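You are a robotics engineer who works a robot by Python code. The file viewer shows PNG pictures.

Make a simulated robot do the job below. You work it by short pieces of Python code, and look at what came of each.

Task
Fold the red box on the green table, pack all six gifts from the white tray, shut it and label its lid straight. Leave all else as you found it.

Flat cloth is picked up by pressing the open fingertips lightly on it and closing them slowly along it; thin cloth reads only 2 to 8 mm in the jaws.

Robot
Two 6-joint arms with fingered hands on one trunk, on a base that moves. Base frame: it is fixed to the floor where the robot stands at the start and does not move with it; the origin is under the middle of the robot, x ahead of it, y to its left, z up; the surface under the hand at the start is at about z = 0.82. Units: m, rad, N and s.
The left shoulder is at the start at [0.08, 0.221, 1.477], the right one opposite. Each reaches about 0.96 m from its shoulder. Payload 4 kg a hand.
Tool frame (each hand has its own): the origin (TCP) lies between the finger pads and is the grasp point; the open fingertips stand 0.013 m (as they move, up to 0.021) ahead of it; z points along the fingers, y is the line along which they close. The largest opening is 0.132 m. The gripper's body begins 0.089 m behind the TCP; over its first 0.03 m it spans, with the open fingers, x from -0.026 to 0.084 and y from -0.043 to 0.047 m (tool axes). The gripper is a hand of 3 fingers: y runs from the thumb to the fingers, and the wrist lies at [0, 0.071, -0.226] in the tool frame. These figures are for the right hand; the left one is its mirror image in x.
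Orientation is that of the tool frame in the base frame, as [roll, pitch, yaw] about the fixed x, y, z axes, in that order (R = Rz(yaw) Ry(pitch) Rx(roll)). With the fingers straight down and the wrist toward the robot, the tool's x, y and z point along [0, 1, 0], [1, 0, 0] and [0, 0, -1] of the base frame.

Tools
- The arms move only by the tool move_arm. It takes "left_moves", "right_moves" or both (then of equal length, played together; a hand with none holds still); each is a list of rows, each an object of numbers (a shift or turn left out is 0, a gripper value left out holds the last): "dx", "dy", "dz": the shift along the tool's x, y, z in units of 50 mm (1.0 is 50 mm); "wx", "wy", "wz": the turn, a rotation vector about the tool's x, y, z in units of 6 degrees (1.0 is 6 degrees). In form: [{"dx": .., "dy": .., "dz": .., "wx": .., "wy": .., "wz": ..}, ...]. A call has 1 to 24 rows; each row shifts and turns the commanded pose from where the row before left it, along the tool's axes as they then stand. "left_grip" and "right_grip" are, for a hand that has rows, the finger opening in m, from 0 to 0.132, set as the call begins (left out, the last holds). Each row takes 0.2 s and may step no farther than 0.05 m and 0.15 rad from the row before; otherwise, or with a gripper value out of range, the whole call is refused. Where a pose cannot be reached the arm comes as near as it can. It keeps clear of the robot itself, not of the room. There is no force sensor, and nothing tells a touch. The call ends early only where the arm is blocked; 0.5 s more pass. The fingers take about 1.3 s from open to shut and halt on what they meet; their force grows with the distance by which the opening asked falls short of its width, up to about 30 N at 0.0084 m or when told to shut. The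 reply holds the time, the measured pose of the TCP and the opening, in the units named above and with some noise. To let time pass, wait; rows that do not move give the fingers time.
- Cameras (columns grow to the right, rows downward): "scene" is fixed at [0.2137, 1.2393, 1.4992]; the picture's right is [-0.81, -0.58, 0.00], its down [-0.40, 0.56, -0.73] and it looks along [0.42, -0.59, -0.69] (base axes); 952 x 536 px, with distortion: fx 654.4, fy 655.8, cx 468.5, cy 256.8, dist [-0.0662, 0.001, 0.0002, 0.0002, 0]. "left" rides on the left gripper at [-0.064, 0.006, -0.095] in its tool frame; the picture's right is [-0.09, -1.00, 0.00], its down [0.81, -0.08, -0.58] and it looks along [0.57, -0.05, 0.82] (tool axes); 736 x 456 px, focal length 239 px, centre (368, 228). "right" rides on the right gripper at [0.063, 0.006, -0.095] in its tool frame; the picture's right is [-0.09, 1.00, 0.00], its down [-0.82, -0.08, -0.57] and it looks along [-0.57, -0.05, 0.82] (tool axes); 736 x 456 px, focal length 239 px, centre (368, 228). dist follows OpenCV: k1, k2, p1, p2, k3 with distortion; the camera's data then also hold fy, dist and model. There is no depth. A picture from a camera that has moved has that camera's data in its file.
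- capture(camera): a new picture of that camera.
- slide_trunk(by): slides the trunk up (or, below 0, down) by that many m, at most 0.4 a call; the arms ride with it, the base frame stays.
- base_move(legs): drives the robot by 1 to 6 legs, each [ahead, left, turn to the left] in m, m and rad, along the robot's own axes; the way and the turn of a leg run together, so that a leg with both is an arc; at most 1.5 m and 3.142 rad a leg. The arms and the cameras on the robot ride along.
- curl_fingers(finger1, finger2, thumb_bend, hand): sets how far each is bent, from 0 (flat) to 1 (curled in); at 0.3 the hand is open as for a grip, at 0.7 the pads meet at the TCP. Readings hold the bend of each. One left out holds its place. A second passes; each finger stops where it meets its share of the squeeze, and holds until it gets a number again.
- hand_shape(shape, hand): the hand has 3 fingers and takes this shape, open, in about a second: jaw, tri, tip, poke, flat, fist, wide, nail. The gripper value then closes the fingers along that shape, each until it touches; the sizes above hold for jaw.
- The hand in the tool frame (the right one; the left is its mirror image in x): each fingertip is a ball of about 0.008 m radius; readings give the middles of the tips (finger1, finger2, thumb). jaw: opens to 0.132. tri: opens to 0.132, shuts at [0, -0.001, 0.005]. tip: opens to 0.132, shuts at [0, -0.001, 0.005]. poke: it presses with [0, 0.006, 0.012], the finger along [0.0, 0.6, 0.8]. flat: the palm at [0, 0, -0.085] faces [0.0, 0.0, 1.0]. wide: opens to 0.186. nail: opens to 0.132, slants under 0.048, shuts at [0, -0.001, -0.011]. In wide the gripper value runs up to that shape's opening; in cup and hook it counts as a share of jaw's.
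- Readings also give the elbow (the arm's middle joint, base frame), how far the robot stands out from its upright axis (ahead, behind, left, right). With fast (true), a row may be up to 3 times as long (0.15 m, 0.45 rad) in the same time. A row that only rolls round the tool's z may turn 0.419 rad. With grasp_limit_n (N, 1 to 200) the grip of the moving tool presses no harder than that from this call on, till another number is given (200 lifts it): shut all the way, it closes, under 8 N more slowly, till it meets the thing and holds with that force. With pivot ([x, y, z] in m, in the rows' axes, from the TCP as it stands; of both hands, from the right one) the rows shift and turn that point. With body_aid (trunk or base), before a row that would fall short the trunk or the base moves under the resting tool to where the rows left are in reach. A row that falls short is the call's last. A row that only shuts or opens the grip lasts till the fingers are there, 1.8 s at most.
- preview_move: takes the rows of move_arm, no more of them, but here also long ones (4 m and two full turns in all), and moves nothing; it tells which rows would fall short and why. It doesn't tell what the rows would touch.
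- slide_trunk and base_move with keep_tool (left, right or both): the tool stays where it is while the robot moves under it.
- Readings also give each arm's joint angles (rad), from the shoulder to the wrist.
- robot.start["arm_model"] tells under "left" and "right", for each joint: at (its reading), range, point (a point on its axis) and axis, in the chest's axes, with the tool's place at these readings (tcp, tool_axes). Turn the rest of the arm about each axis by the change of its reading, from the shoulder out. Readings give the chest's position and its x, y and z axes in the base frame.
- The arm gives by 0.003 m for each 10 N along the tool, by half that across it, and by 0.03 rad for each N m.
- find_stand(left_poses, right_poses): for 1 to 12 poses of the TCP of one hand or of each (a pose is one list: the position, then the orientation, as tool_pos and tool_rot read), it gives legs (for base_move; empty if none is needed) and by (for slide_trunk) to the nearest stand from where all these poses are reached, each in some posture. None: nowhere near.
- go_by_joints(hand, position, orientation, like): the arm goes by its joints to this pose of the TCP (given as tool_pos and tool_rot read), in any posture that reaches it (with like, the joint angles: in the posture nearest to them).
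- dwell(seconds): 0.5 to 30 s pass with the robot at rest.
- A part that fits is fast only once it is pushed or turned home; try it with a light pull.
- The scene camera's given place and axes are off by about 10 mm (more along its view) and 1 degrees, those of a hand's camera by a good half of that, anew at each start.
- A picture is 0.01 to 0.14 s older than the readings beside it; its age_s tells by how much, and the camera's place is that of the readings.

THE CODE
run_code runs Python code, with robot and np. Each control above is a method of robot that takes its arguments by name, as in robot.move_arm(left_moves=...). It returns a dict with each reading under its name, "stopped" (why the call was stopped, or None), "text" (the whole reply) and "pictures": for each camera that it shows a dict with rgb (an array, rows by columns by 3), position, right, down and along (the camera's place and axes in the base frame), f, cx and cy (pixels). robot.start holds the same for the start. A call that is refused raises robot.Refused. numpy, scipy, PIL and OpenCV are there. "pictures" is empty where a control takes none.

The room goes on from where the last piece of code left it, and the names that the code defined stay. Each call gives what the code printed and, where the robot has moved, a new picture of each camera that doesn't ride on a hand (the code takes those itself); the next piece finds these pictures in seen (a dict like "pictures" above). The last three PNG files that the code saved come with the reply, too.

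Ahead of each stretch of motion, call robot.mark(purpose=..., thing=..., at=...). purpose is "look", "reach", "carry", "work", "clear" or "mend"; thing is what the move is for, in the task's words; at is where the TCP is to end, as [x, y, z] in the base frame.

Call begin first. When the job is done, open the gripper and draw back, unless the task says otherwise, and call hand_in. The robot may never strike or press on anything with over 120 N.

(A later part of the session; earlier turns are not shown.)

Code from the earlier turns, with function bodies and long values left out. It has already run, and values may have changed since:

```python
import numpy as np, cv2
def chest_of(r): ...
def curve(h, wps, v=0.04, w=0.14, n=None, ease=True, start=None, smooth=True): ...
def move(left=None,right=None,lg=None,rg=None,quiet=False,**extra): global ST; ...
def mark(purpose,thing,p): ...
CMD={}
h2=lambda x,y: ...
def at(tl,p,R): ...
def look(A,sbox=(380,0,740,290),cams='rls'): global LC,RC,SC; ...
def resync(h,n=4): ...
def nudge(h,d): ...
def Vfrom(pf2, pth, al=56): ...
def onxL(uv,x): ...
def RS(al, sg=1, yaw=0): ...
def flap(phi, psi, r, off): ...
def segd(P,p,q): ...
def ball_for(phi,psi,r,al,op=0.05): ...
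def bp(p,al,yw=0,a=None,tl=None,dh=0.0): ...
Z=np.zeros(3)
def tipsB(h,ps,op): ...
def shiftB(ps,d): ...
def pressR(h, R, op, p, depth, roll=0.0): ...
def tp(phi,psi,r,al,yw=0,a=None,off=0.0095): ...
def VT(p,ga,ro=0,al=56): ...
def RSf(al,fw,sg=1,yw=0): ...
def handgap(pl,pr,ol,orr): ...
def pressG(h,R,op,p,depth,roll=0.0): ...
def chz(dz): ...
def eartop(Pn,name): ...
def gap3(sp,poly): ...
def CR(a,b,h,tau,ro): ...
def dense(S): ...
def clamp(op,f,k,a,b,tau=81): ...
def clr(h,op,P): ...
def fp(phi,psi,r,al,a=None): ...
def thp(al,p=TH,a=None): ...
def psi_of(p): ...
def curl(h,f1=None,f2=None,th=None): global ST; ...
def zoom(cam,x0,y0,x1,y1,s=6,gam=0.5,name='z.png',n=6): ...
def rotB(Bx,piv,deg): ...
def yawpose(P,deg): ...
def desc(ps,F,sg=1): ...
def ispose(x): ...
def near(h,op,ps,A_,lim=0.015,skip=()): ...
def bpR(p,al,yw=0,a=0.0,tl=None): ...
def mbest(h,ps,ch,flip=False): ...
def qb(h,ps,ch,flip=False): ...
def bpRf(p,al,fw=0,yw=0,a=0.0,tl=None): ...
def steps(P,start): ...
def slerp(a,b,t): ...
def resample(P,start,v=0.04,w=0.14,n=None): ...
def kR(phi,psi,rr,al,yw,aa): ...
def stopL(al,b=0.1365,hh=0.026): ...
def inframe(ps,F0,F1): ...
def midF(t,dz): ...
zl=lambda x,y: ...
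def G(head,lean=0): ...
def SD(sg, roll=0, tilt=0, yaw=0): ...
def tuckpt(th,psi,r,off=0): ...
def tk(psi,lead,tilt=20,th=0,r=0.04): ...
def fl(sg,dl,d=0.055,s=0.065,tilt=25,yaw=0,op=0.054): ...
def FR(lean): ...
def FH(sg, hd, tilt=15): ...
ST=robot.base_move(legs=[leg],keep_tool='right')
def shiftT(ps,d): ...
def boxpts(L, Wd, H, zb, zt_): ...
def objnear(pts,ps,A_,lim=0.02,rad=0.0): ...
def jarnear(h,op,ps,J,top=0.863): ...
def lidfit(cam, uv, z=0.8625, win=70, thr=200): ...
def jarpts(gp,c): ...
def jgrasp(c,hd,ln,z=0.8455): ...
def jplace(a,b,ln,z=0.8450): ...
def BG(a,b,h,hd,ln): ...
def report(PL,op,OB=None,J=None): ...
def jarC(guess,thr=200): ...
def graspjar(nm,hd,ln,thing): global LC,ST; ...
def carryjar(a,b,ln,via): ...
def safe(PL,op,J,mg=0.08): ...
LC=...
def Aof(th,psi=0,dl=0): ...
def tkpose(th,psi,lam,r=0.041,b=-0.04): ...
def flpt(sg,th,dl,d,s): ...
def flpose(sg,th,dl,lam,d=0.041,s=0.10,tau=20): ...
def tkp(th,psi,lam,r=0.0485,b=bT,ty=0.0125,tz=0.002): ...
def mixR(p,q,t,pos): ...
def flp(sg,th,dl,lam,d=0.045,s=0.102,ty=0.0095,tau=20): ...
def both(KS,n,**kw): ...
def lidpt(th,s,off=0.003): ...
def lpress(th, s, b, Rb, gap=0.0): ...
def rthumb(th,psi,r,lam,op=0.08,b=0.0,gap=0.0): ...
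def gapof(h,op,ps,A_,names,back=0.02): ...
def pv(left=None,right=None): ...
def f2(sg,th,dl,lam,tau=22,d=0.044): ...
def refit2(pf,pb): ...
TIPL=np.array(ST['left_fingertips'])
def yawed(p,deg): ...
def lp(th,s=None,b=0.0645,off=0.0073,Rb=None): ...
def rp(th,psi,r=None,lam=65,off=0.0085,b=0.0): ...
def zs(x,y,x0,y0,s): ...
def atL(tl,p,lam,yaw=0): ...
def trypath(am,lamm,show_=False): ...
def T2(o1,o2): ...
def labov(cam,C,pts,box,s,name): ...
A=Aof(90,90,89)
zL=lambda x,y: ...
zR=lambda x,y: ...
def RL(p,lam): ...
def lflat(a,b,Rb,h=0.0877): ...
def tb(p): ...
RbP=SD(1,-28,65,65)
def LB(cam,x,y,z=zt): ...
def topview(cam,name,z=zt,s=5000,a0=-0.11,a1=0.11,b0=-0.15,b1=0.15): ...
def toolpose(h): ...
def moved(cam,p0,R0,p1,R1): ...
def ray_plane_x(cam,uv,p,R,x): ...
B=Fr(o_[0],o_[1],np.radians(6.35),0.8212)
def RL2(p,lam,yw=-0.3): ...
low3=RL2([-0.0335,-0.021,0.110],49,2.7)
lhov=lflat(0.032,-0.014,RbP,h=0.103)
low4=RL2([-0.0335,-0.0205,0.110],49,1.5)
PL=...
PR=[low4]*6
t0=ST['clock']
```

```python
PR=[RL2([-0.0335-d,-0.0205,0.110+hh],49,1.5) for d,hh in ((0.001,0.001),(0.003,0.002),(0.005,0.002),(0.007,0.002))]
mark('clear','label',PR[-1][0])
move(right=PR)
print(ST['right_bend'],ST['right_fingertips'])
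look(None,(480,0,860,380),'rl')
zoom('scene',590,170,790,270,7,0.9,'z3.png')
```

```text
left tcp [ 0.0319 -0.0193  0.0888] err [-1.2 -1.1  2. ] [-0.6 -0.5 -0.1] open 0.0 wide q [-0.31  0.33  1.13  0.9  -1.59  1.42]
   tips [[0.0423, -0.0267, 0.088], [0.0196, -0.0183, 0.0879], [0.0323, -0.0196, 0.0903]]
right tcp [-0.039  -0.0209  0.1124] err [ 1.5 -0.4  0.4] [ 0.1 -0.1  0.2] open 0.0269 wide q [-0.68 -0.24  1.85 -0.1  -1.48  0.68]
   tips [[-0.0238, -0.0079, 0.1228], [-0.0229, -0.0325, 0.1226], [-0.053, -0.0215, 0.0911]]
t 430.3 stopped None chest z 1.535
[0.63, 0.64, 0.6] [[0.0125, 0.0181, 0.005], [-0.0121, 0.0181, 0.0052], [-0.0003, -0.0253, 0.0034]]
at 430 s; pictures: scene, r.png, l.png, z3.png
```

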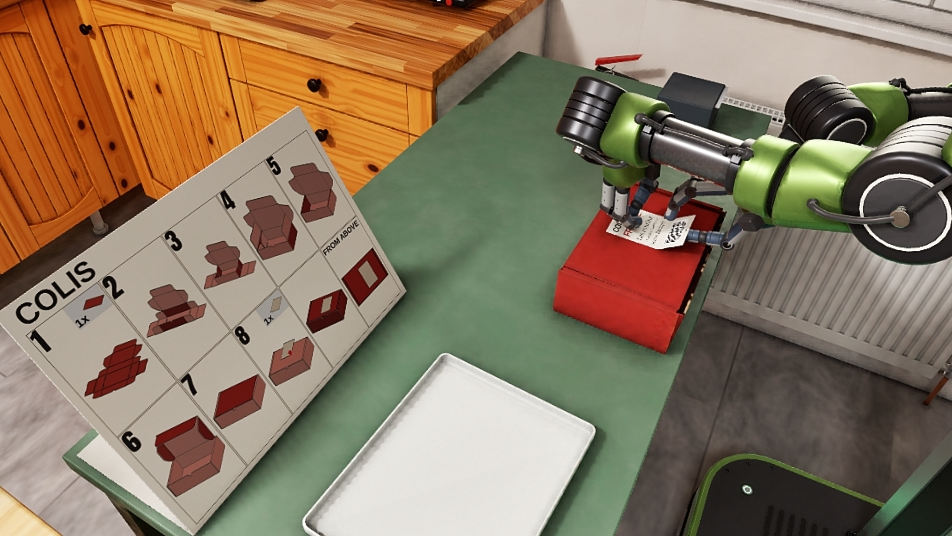

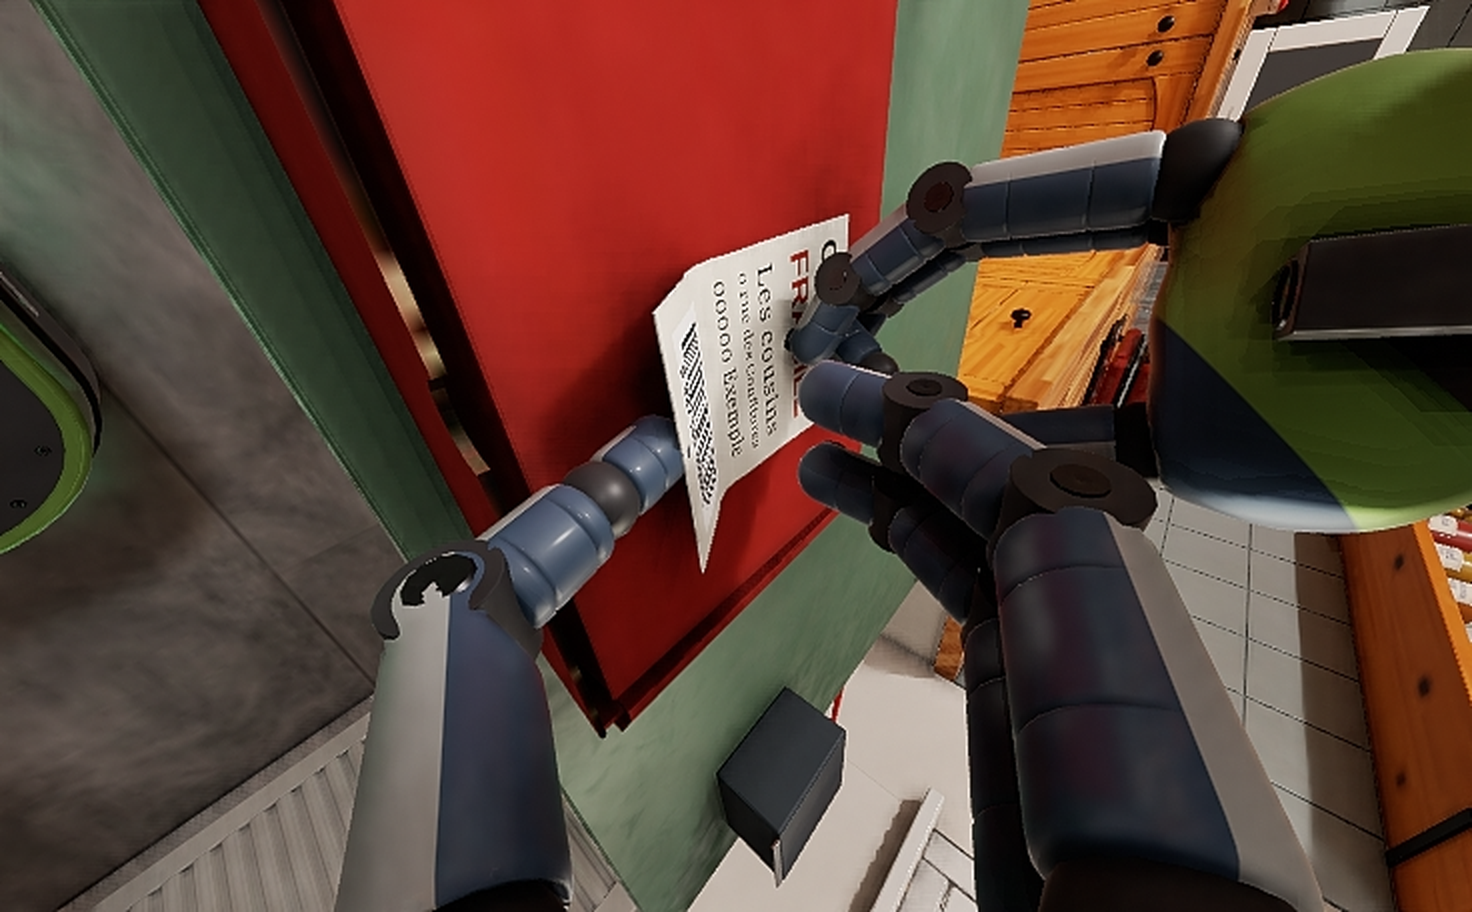

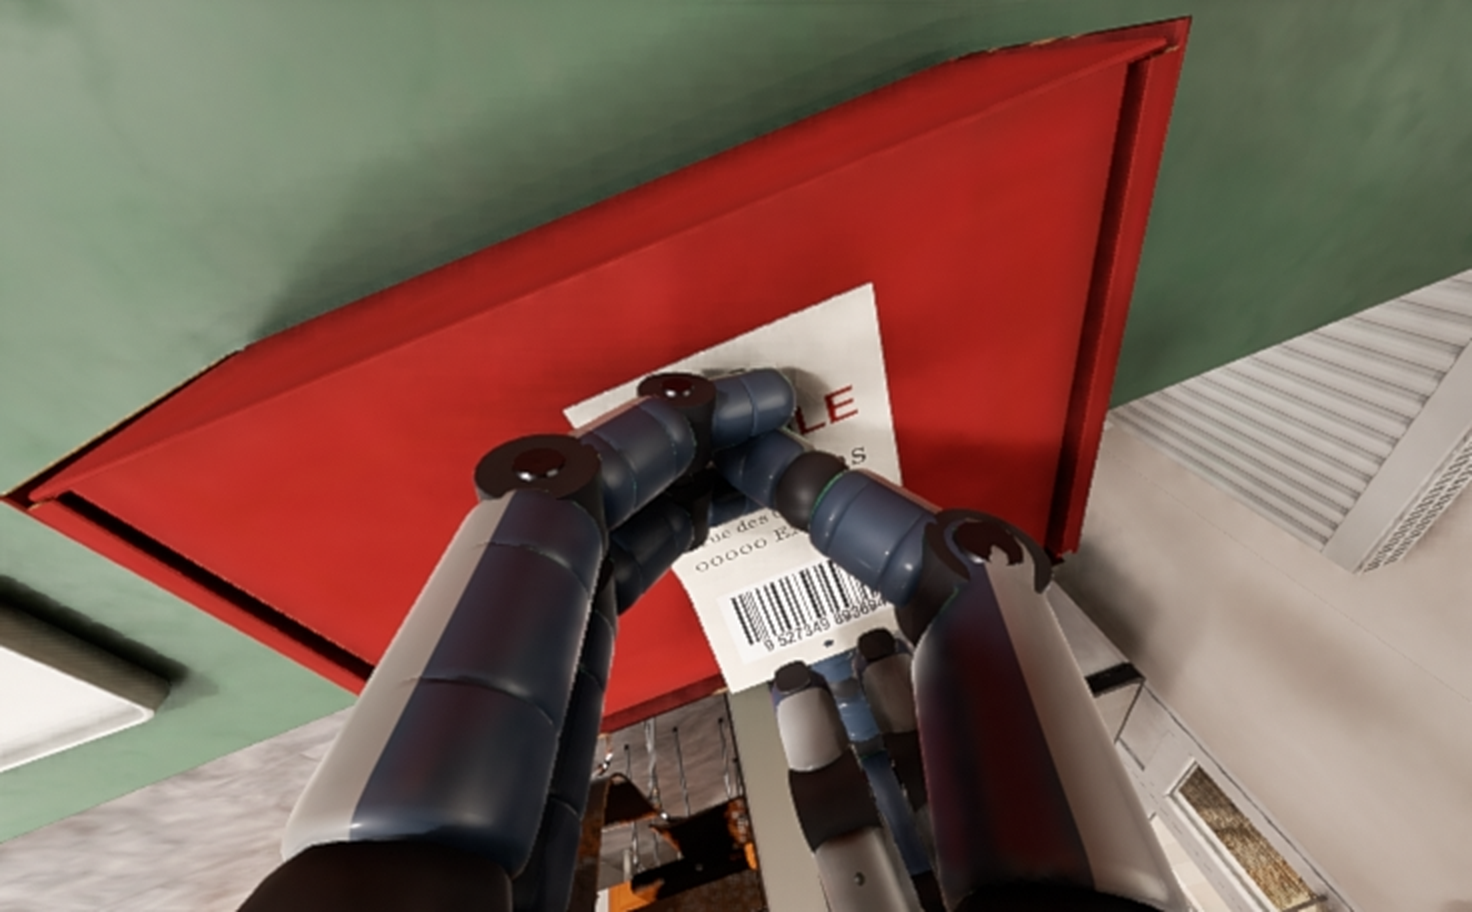

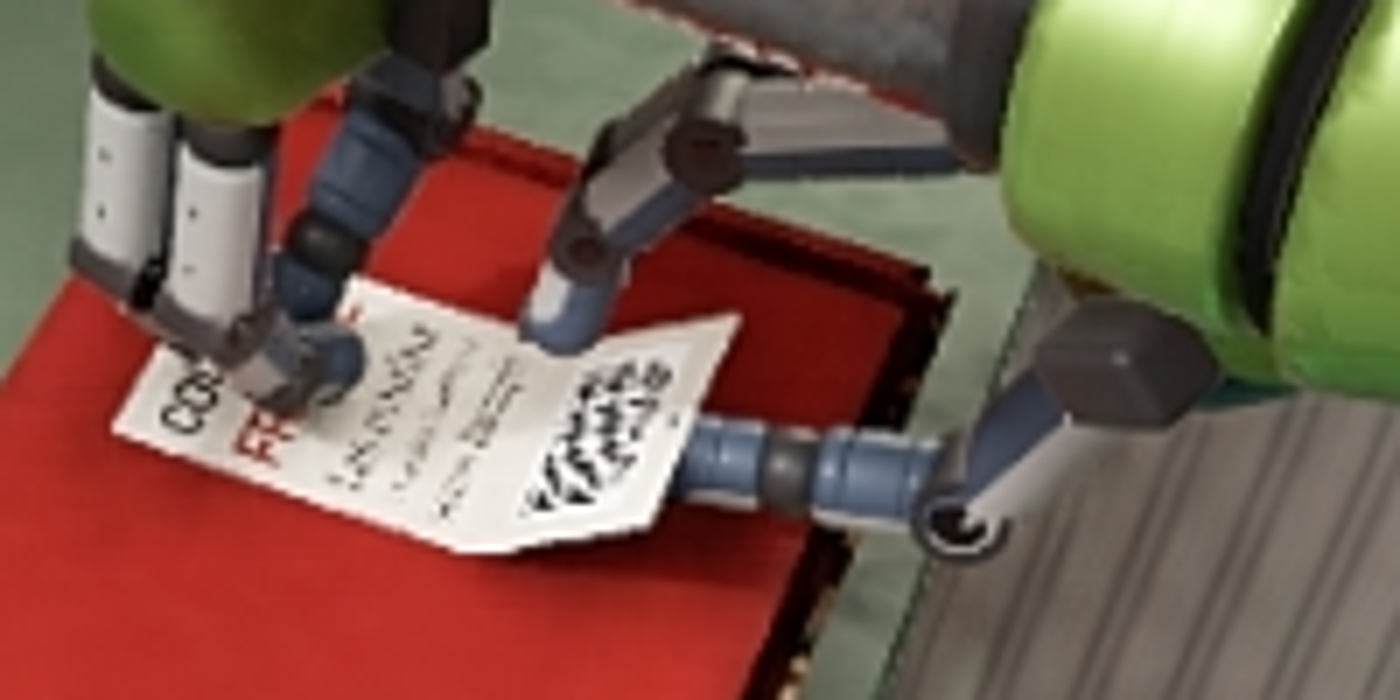

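```python
RC0,LC0,SC0=RC,LC,SC
PL=[lflat(0.032,-0.019,RbP,h=0.0828),lflat(0.032,-0.019,RbP,h=0.0815)]
mark('work','label',PL[-1][0])
move(left=PL)
print(ST['right_bend'],ST['right_fingertips'],ST['left_fingertips'])
look(None,(480,0,860,380),'rl')
zoom('scene',590,170,790,270,7,0.9,'z3.png')
```

```text
left tcp [ 0.0319 -0.0193  0.0886] err [-1.2 -1.1  4.3] [-0.7 -0.6 -0.2] open 0.0 wide q [-0.31  0.34  1.12  0.9  -1.58  1.41]
   tips [[0.0422, -0.0267, 0.0878], [0.0196, -0.0183, 0.0876], [0.0323, -0.0196, 0.0902]]
right tcp [-0.0399 -0.0214  0.1122] err [ 0.6 -0.9  0.2] [ 0.1 -0.   0.3] open 0.0275 wide q [-0.68 -0.24  1.85 -0.1  -1.48  0.68]
   tips [[-0.0246, -0.0084, 0.1226], [-0.0237, -0.033, 0.1224], [-0.0539, -0.0221, 0.0909]]
t 431.1 stopped None chest z 1.5341
[0.63, 0.64, 0.6] [[0.0125, 0.0181, 0.005], [-0.0121, 0.0181, 0.0052], [-0.0003, -0.0253, 0.0034]] [[-0.0124, -0.0026, 0.0014], [0.0117, -0.0035, 0.0017], [-0.0005, -0.0004, -0.0015]]
at 431 s; pictures: scene, r.png, l.png, z3.png
```

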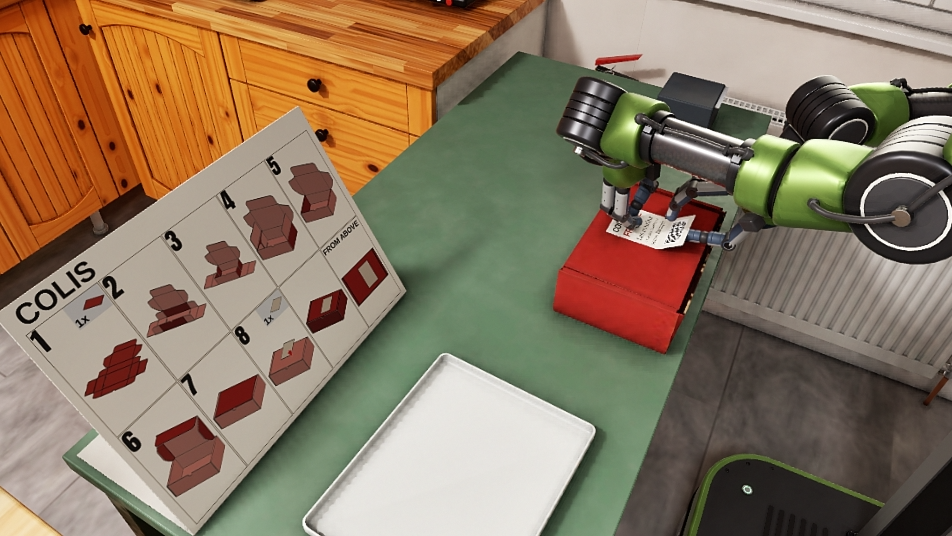

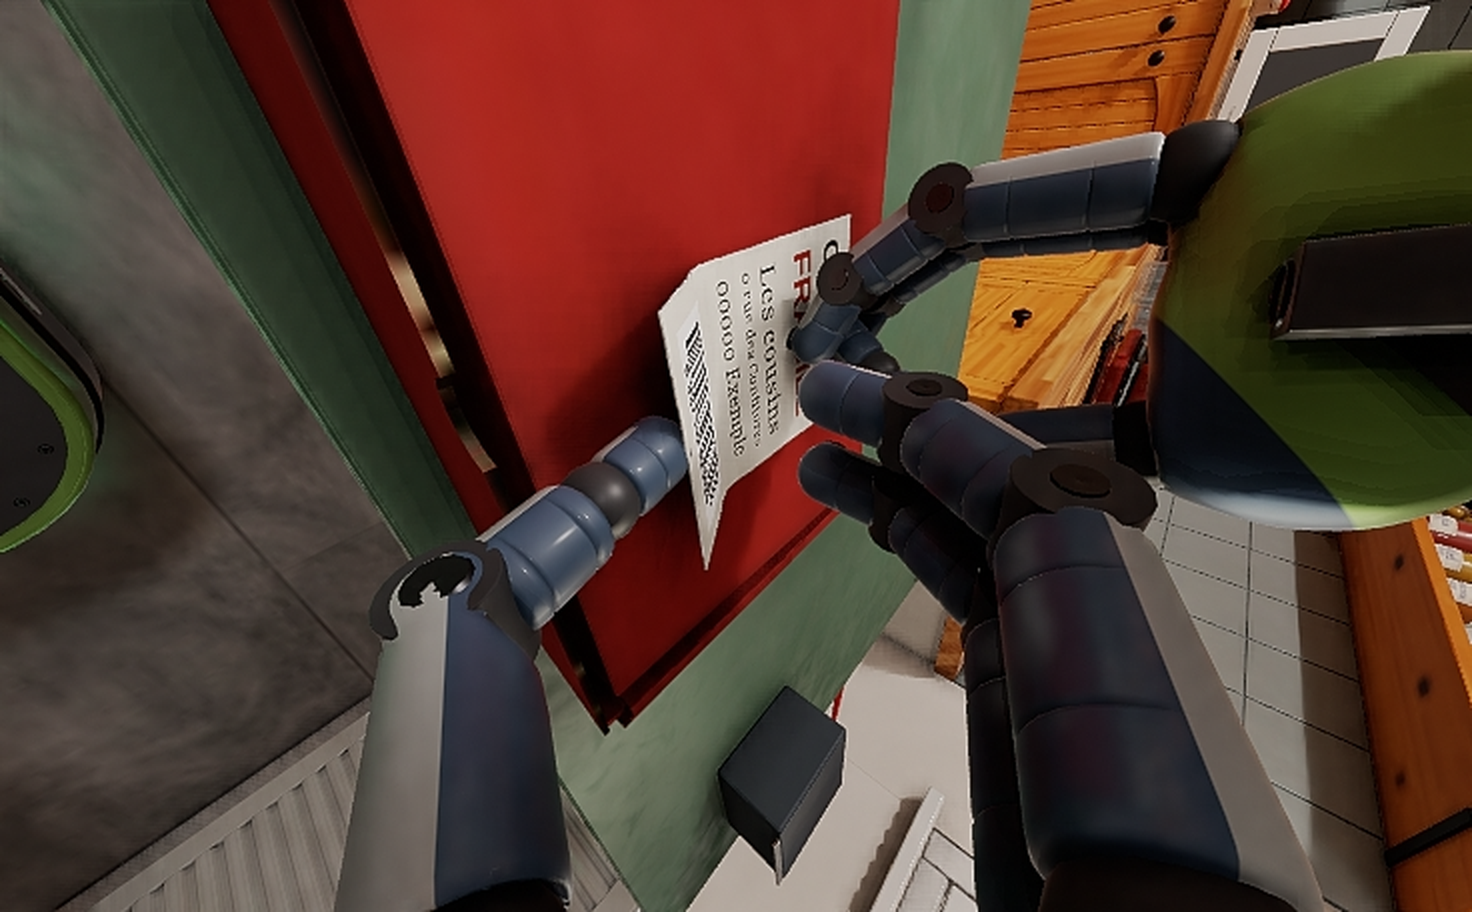

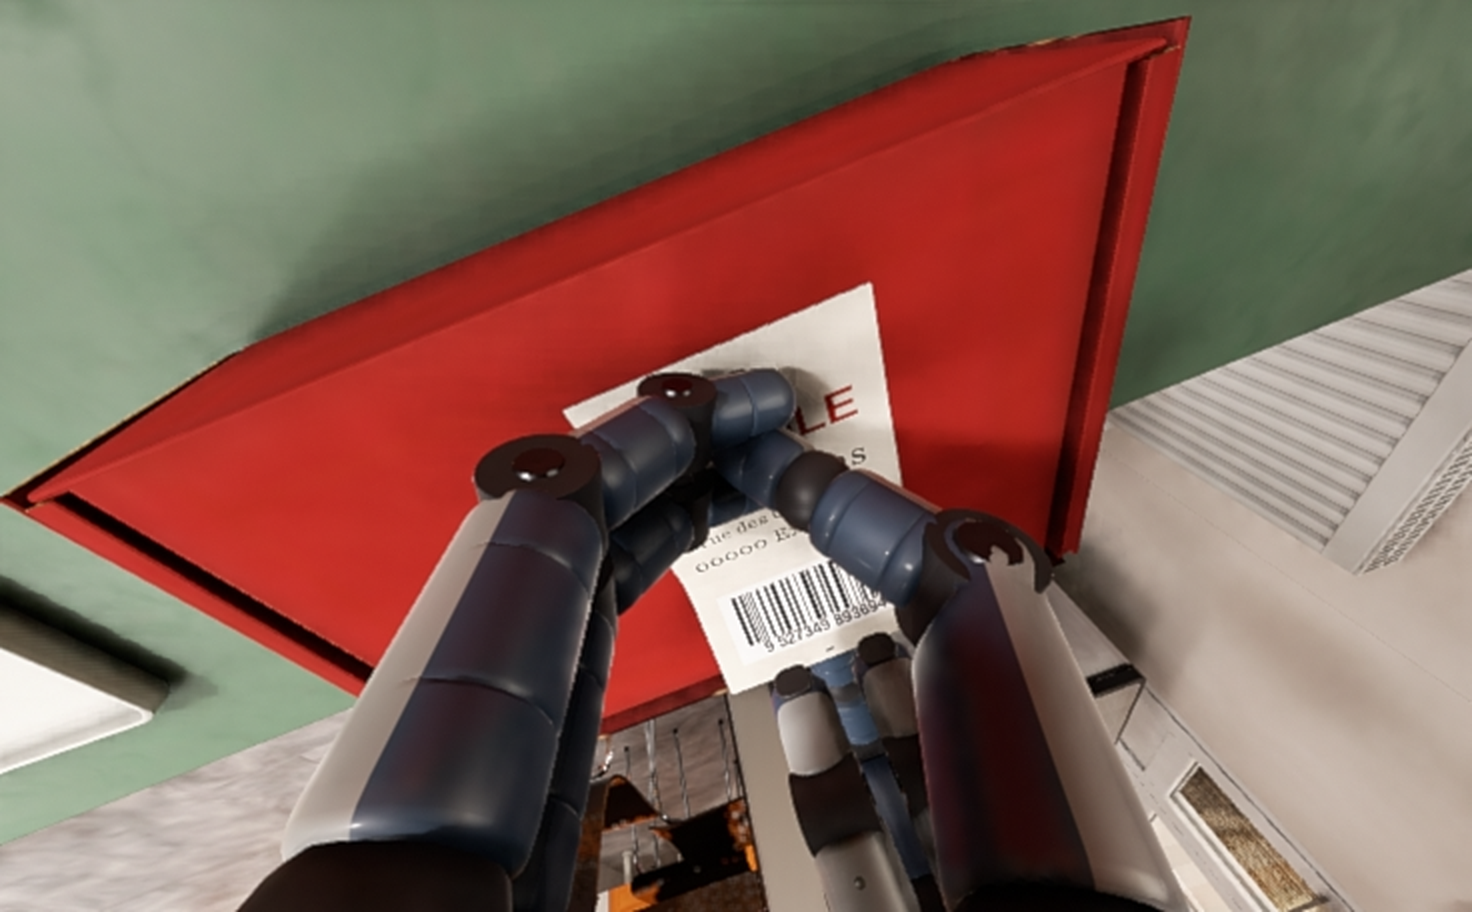

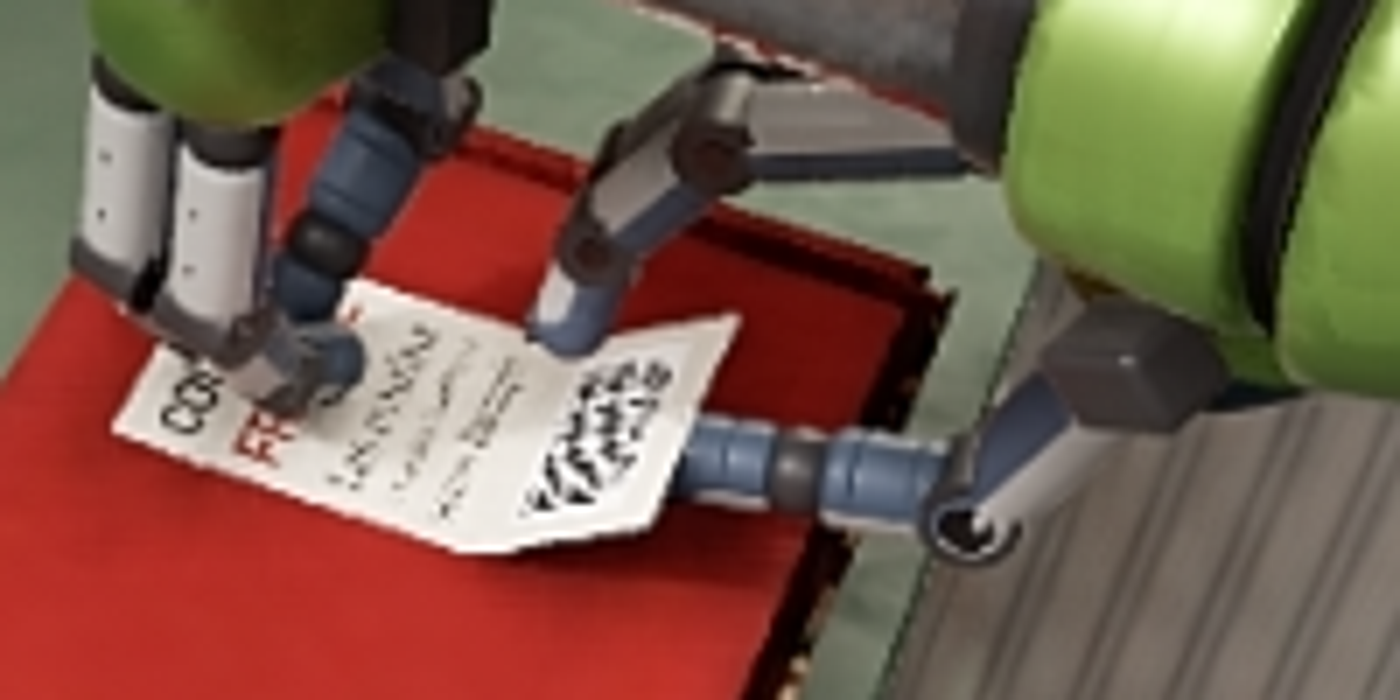

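```python
PR=[RL2([-0.0405-d,-0.0205,0.112+hh],49,1.5) for d,hh in ((0.002,0.0),(0.004,0.0),(0.006,0.0005),(0.008,0.001),(0.010,0.001))]
mark('clear','label',PR[-1][0])
move(right=PR)
print(ST['right_bend'],ST['right_fingertips'],ST['left_fingertips'])
look(None,(480,0,860,380),'rl')
zoom('scene',590,170,790,270,7,0.9,'z3.png')
```

```text
left tcp [ 0.0319 -0.0193  0.0885] err [-1.2 -1.1  4.2] [-0.7 -0.6 -0.2] open 0.0 wide q [-0.31  0.34  1.12  0.9  -1.58  1.41]
   tips [[0.0422, -0.0267, 0.0877], [0.0196, -0.0183, 0.0875], [0.0323, -0.0196, 0.0901]]
right tcp [-0.0519 -0.0201  0.1132] err [-1.4  0.4  0.2] [-0.   0.1  0.1] open 0.0222 wide q [-0.71 -0.26  1.87 -0.1  -1.48  0.71]
   tips [[-0.0366, -0.0072, 0.1235], [-0.0358, -0.0318, 0.1234], [-0.0622, -0.0198, 0.0949]]
t 432.7 stopped None chest z 1.5341
[0.63, 0.64, 0.63] [[0.0125, 0.0181, 0.005], [-0.0121, 0.0181, 0.0052], [0.0006, -0.0205, 0.0043]] [[-0.0124, -0.0026, 0.0014], [0.0117, -0.0035, 0.0017], [-0.0005, -0.0004, -0.0015]]
at 433 s; pictures: scene, r.png, l.png, z3.png
```

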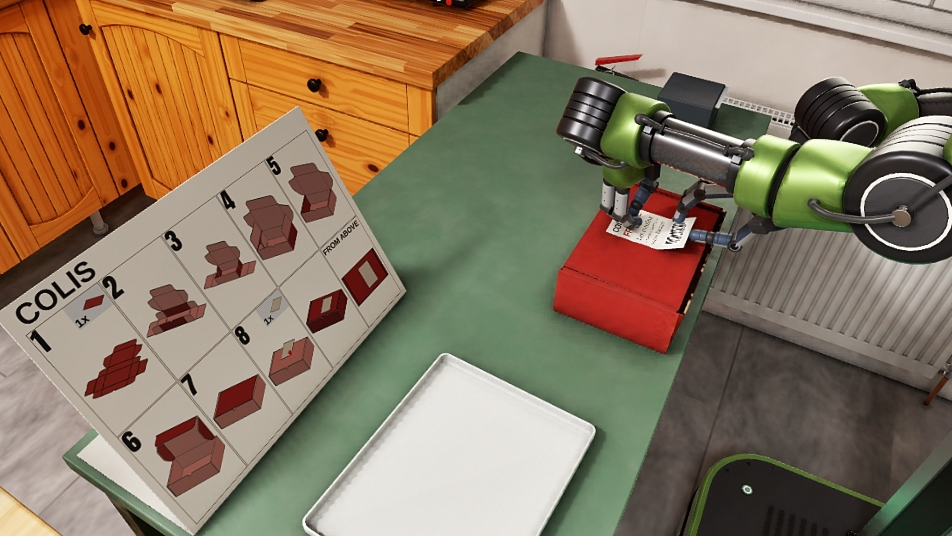

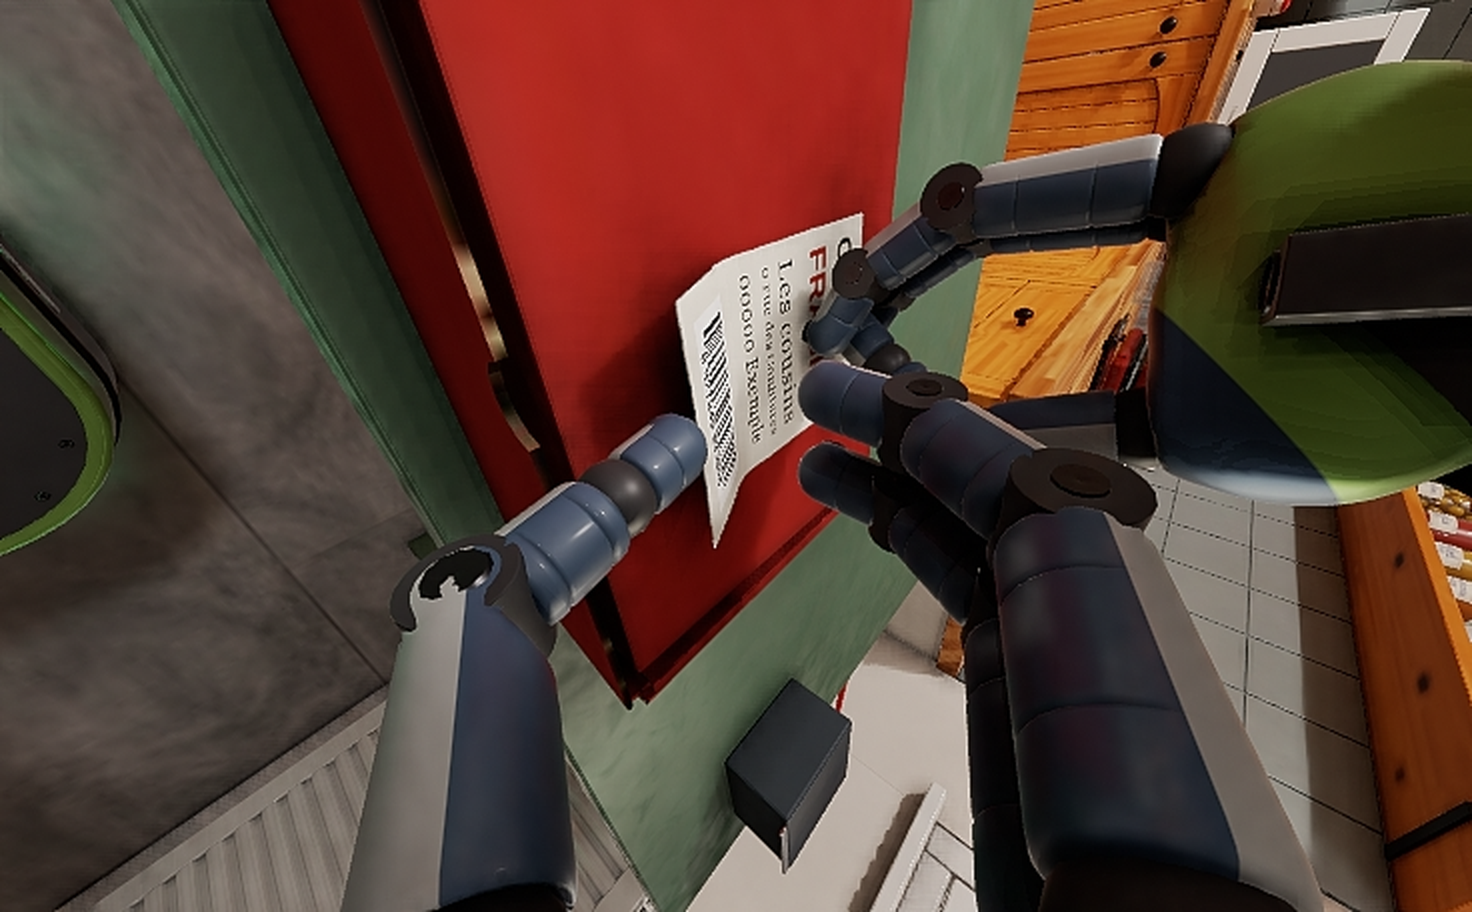

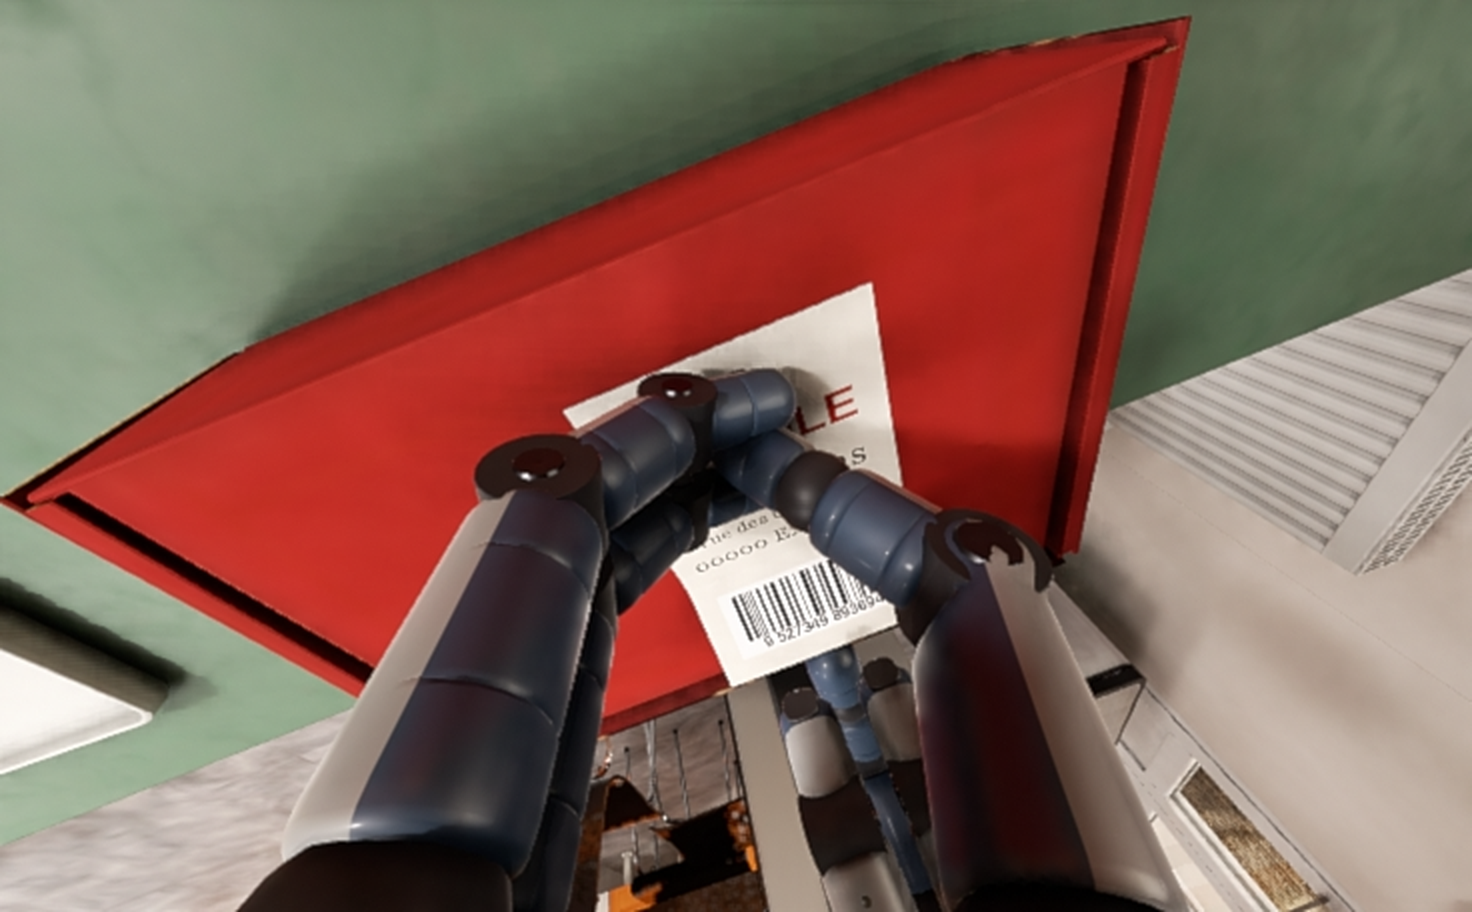

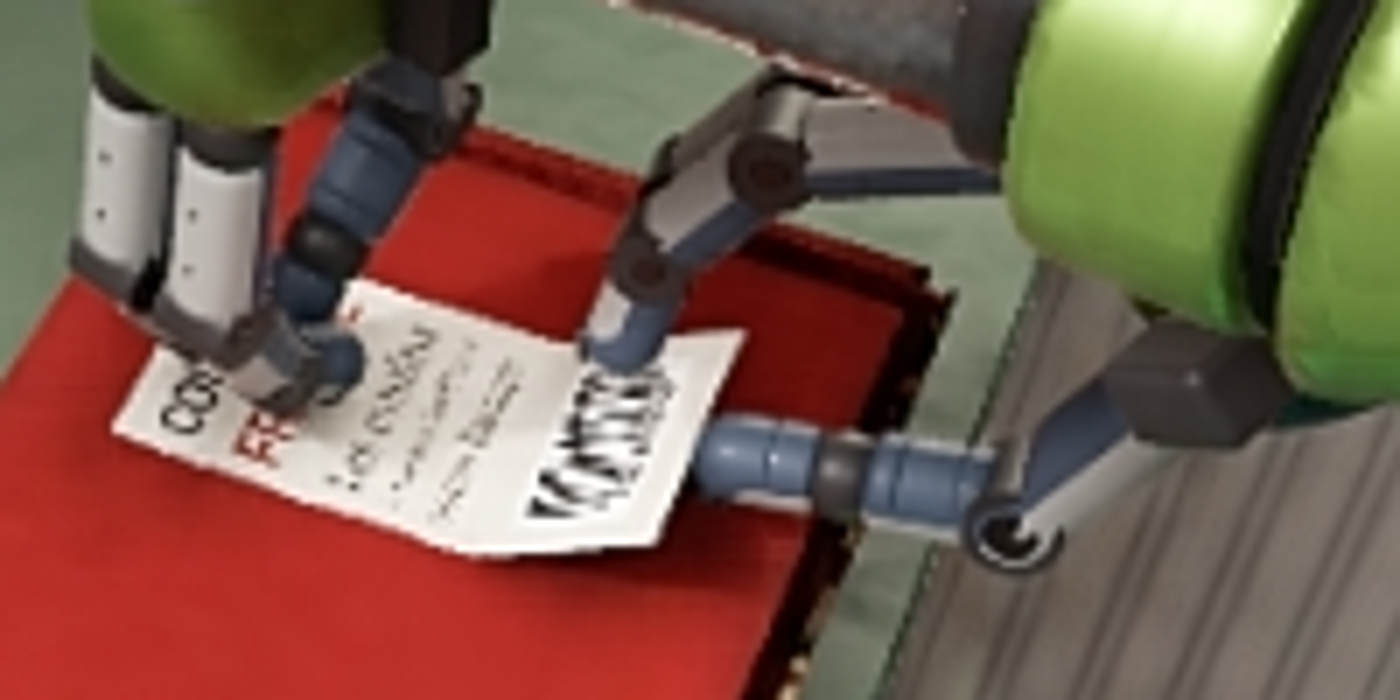

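```python
PR=[RL2([-0.0505-d,-0.0205,0.113+hh],49,1.5) for d,hh in ((0.003,0.0),(0.008,0.0005),(0.015,0.002),(0.024,0.007),(0.031,0.014))]
print([near('right',0.022,p_,A,0.012) for p_ in PR],pv(right=PR))
mark('clear','label',PR[-1][0])
move(right=PR)
look(None,(480,0,860,380),'rl')
zoom('scene',590,170,790,270,7,0.9,'z3.png')
```

```text
[['front:th@30 7', 'lid:th@15 4', 'tuck:th@18 7'], ['front:th@22 8', 'lid:th@7 4', 'tuck:th@11 7'], ['front:th@15 10', 'lid:th@0 6', 'tuck:th@3 9'], [], []] ['every row is in reach']
left tcp [ 0.0319 -0.0192  0.0885] err [-1.2 -1.   4.2] [-0.7 -0.6 -0.2] open 0.0 wide q [-0.31  0.34  1.12  0.9  -1.58  1.41]
   tips [[0.0423, -0.0266, 0.0877], [0.0197, -0.0182, 0.0875], [0.0323, -0.0195, 0.0901]]
right tcp [-0.084  -0.0203  0.1294] err [-2.5  0.2  2.4] [-0.   0.1  0.1] open 0.0218 wide q [-0.79 -0.32  1.96 -0.11 -1.52  0.79]
   tips [[-0.0687, -0.0073, 0.1397], [-0.0679, -0.0319, 0.1396], [-0.0938, -0.0205, 0.1106]]
t 434.1 stopped None chest z 1.5341
at 434 s; pictures: scene, r.png, l.png, z3.png
```

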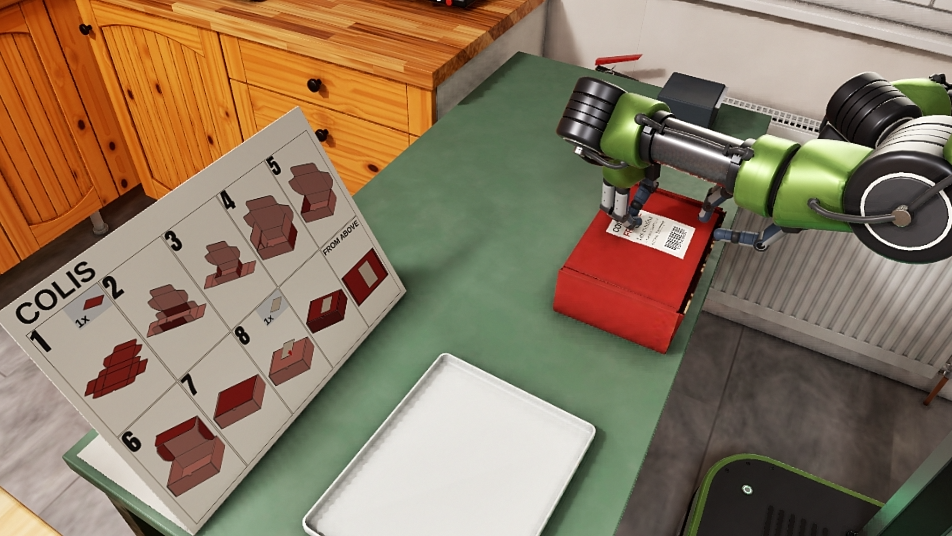

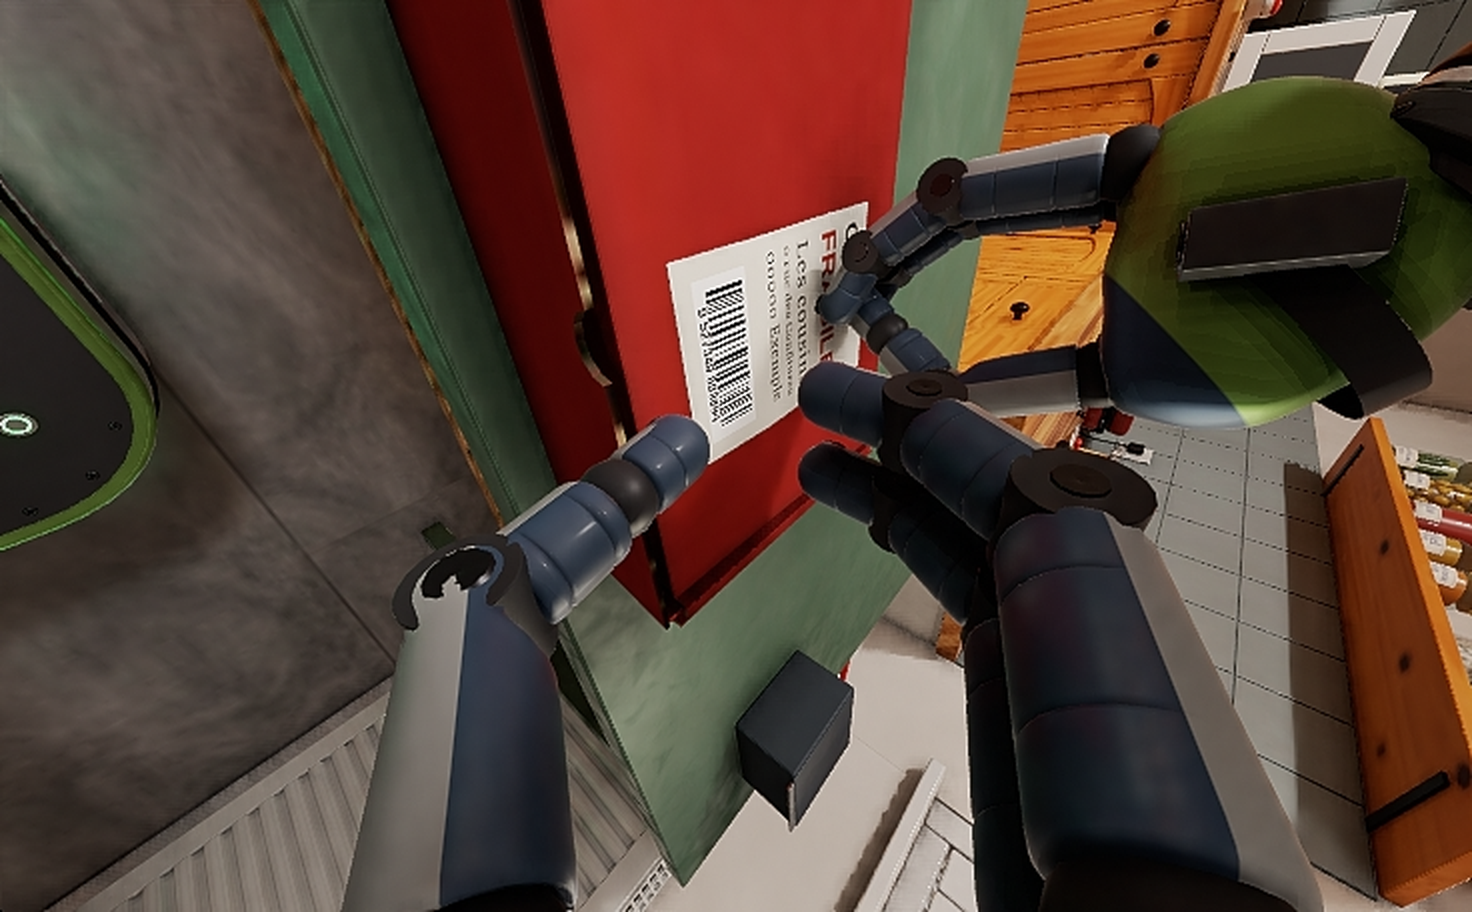

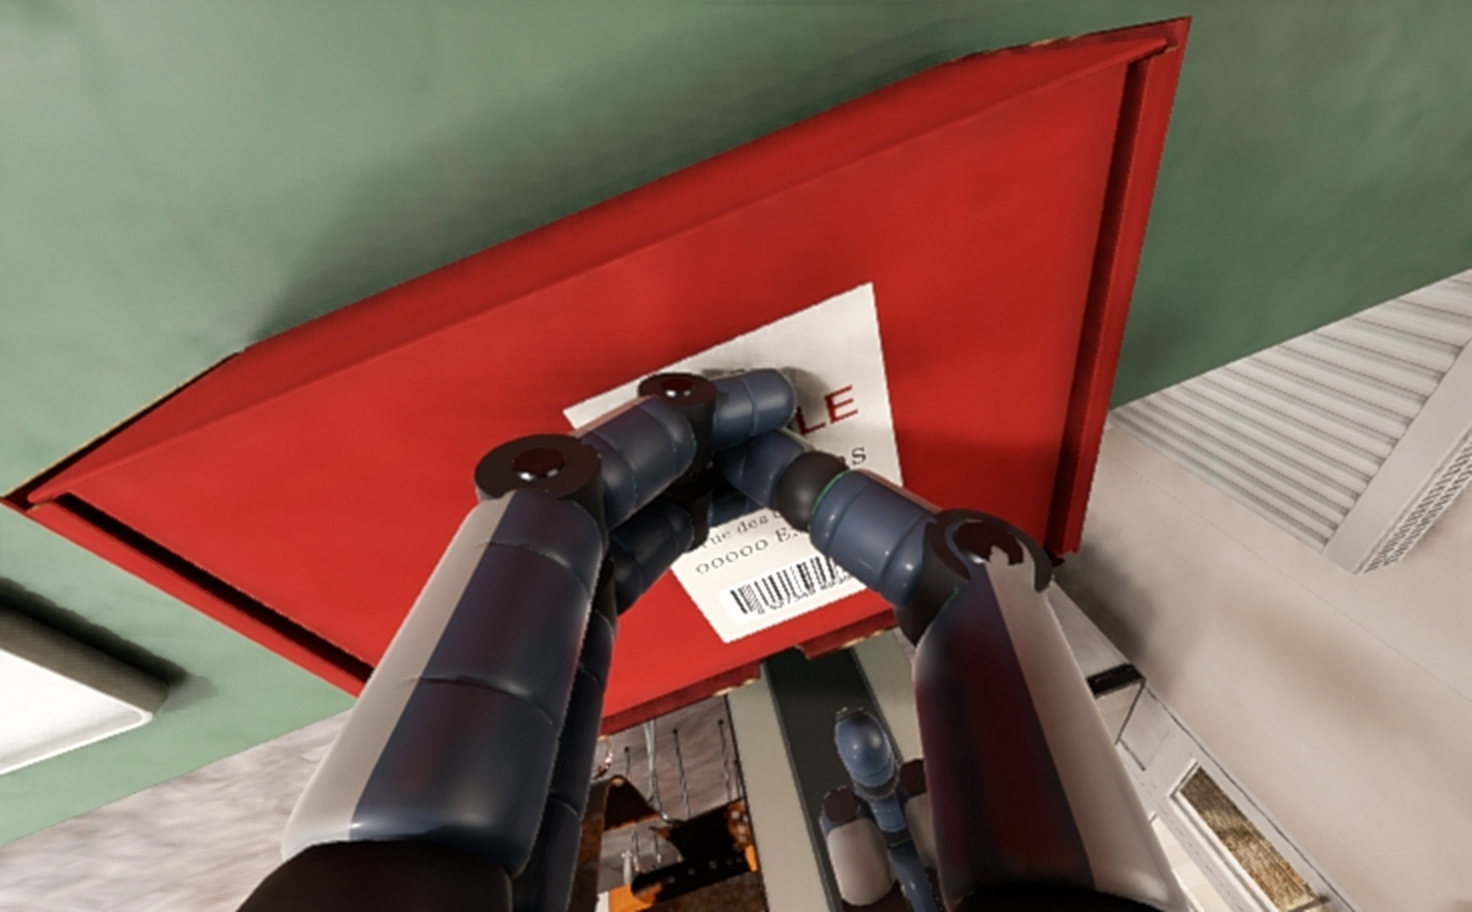

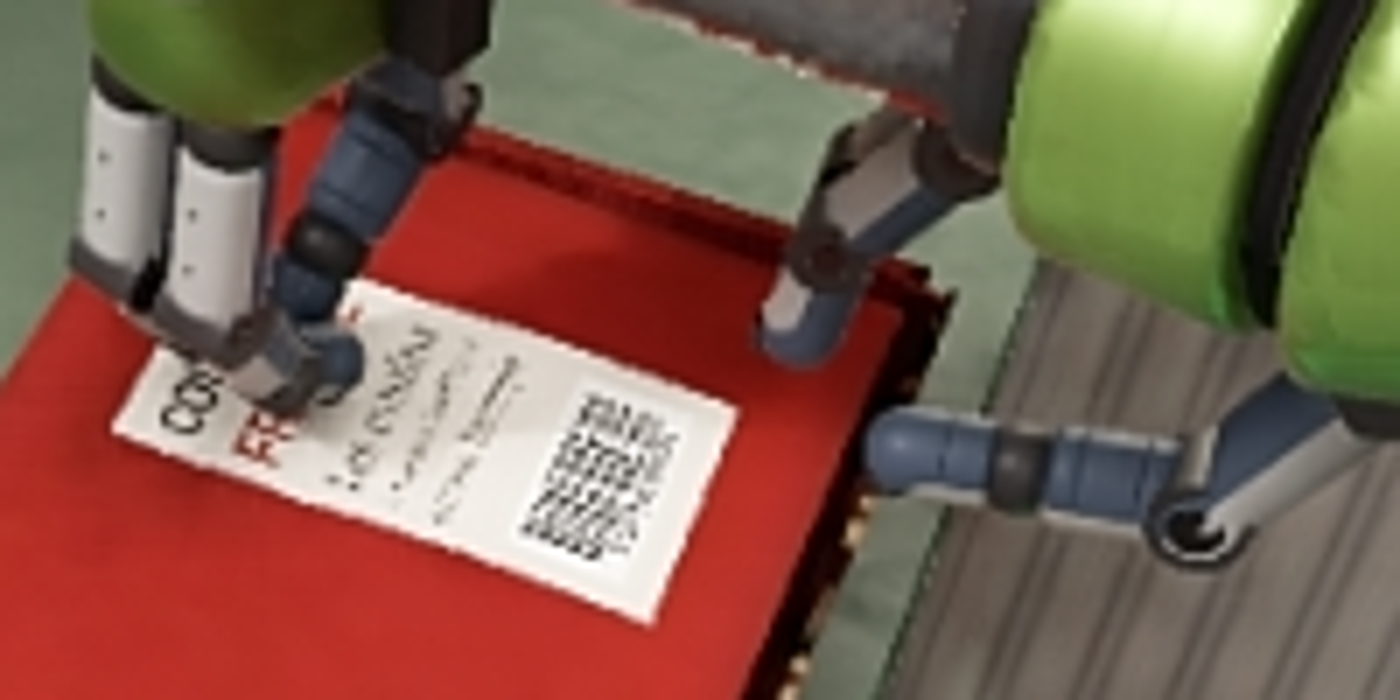

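```python
zl=0.8212+0.080
print('NL',T2((LC,h2(724,643)),(RC,h2(667,264))),'FL',T2((LC,h2(562,410)),(RC,h2(867,202))),'FR',LB(LC,872,283,zl))
def dab(p0,p1):
    f=lambda a,b,h: lflat(a,b,RbP,h=h)
    return [f(p0[0],p0[1],0.094),f(0.25*p0[0]+0.75*p1[0],0.25*p0[1]+0.75*p1[1],0.098),f(*p1,0.092),f(*p1,0.0855),f(*p1,0.0818),f(*p1,0.0818)]
D=[(0.032,-0.019),(0.036,-0.041),(-0.001,-0.041),(-0.037,-0.041),(-0.037,0.003),(-0.001,0.003),(0.036,0.003)]
PLa=sum([dab(D[i],D[i+1]) for i in range(3)],[])
PLb=sum([dab(D[i],D[i+1]) for i in range(3,6)],[])
rr=at(Z,[-0.11,-0.17,0.22],FR(47))
PRa=curve('right',[RL2([-0.095,-0.05,0.165],49,1.0),rr],v=0.035,w=0.1)
print(len(PRa),steps(PRa,CMD['right']))
PRa=PRa+[PRa[-1]]*(len(PLa)-len(PRa))
print(steps(PLa,CMD['left']))
print([round(handgap(a_,b_,0,0.08),3) for a_,b_ in zip(PLa,PRa)])
print([near('right',op,p_,A,0.02) for op,p_ in zip((0.03,0.05,0.07,0.08),PRa[:4])])
print(pv(left=PLa,right=PRa)); print([np.round(qb('left',p_,chest_of(ST)),2) for p_ in (PLa[-1],PLb[5])],np.round(qb('right',rr,chest_of(ST)),2))
```

```text
NL (array([-0.0579,  0.0154,  0.0771]), 0.0001) FL (array([0.0554, 0.0182, 0.0809]), 0.0004) FR [ 0.0564 -0.0573  0.08  ]
7 (array([0.015, 0.031, 0.031, 0.031, 0.031, 0.031, 0.015]), array([0.  , 0.01, 0.01, 0.01, 0.01, 0.01, 0.  ]))
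(array([0.012, 0.017, 0.008, 0.006, 0.004, 0.   , 0.012, 0.028, 0.011, 0.006, 0.004, 0.   , 0.012, 0.027, 0.011, 0.006, 0.004, 0.   ]), array([0., 0., 0., 0., 0., 0., 0., 0., 0., 0., 0., 0., 0., 0., 0., 0., 0., 0.]))
[np.float64(0.057), np.float64(0.065), np.float64(0.072), np.float64(0.087), np.float64(0.108), np.float64(0.132), np.float64(0.142), np.float64(0.124), np.float64(0.121), np.float64(0.123), np.float64(0.124), np.float64(0.124), np.float64(0.12), np.float64(0.107), np.float64(0.106), np.float64(0.108), np.float64(0.109), np.float64(0.109)]
[[], [], [], []]
['every row is in reach']
[array([-0.4 ,  0.18,  0.  ,  1.33,  0.9 , -1.55,  1.52]), array([-0.3 ,  0.14,  0.  ,  1.38,  0.89, -1.64,  1.47])] [-0.25 -0.57  0.    2.39 -0.03 -1.7   0.27]
at 434 s; pictures: scene
```

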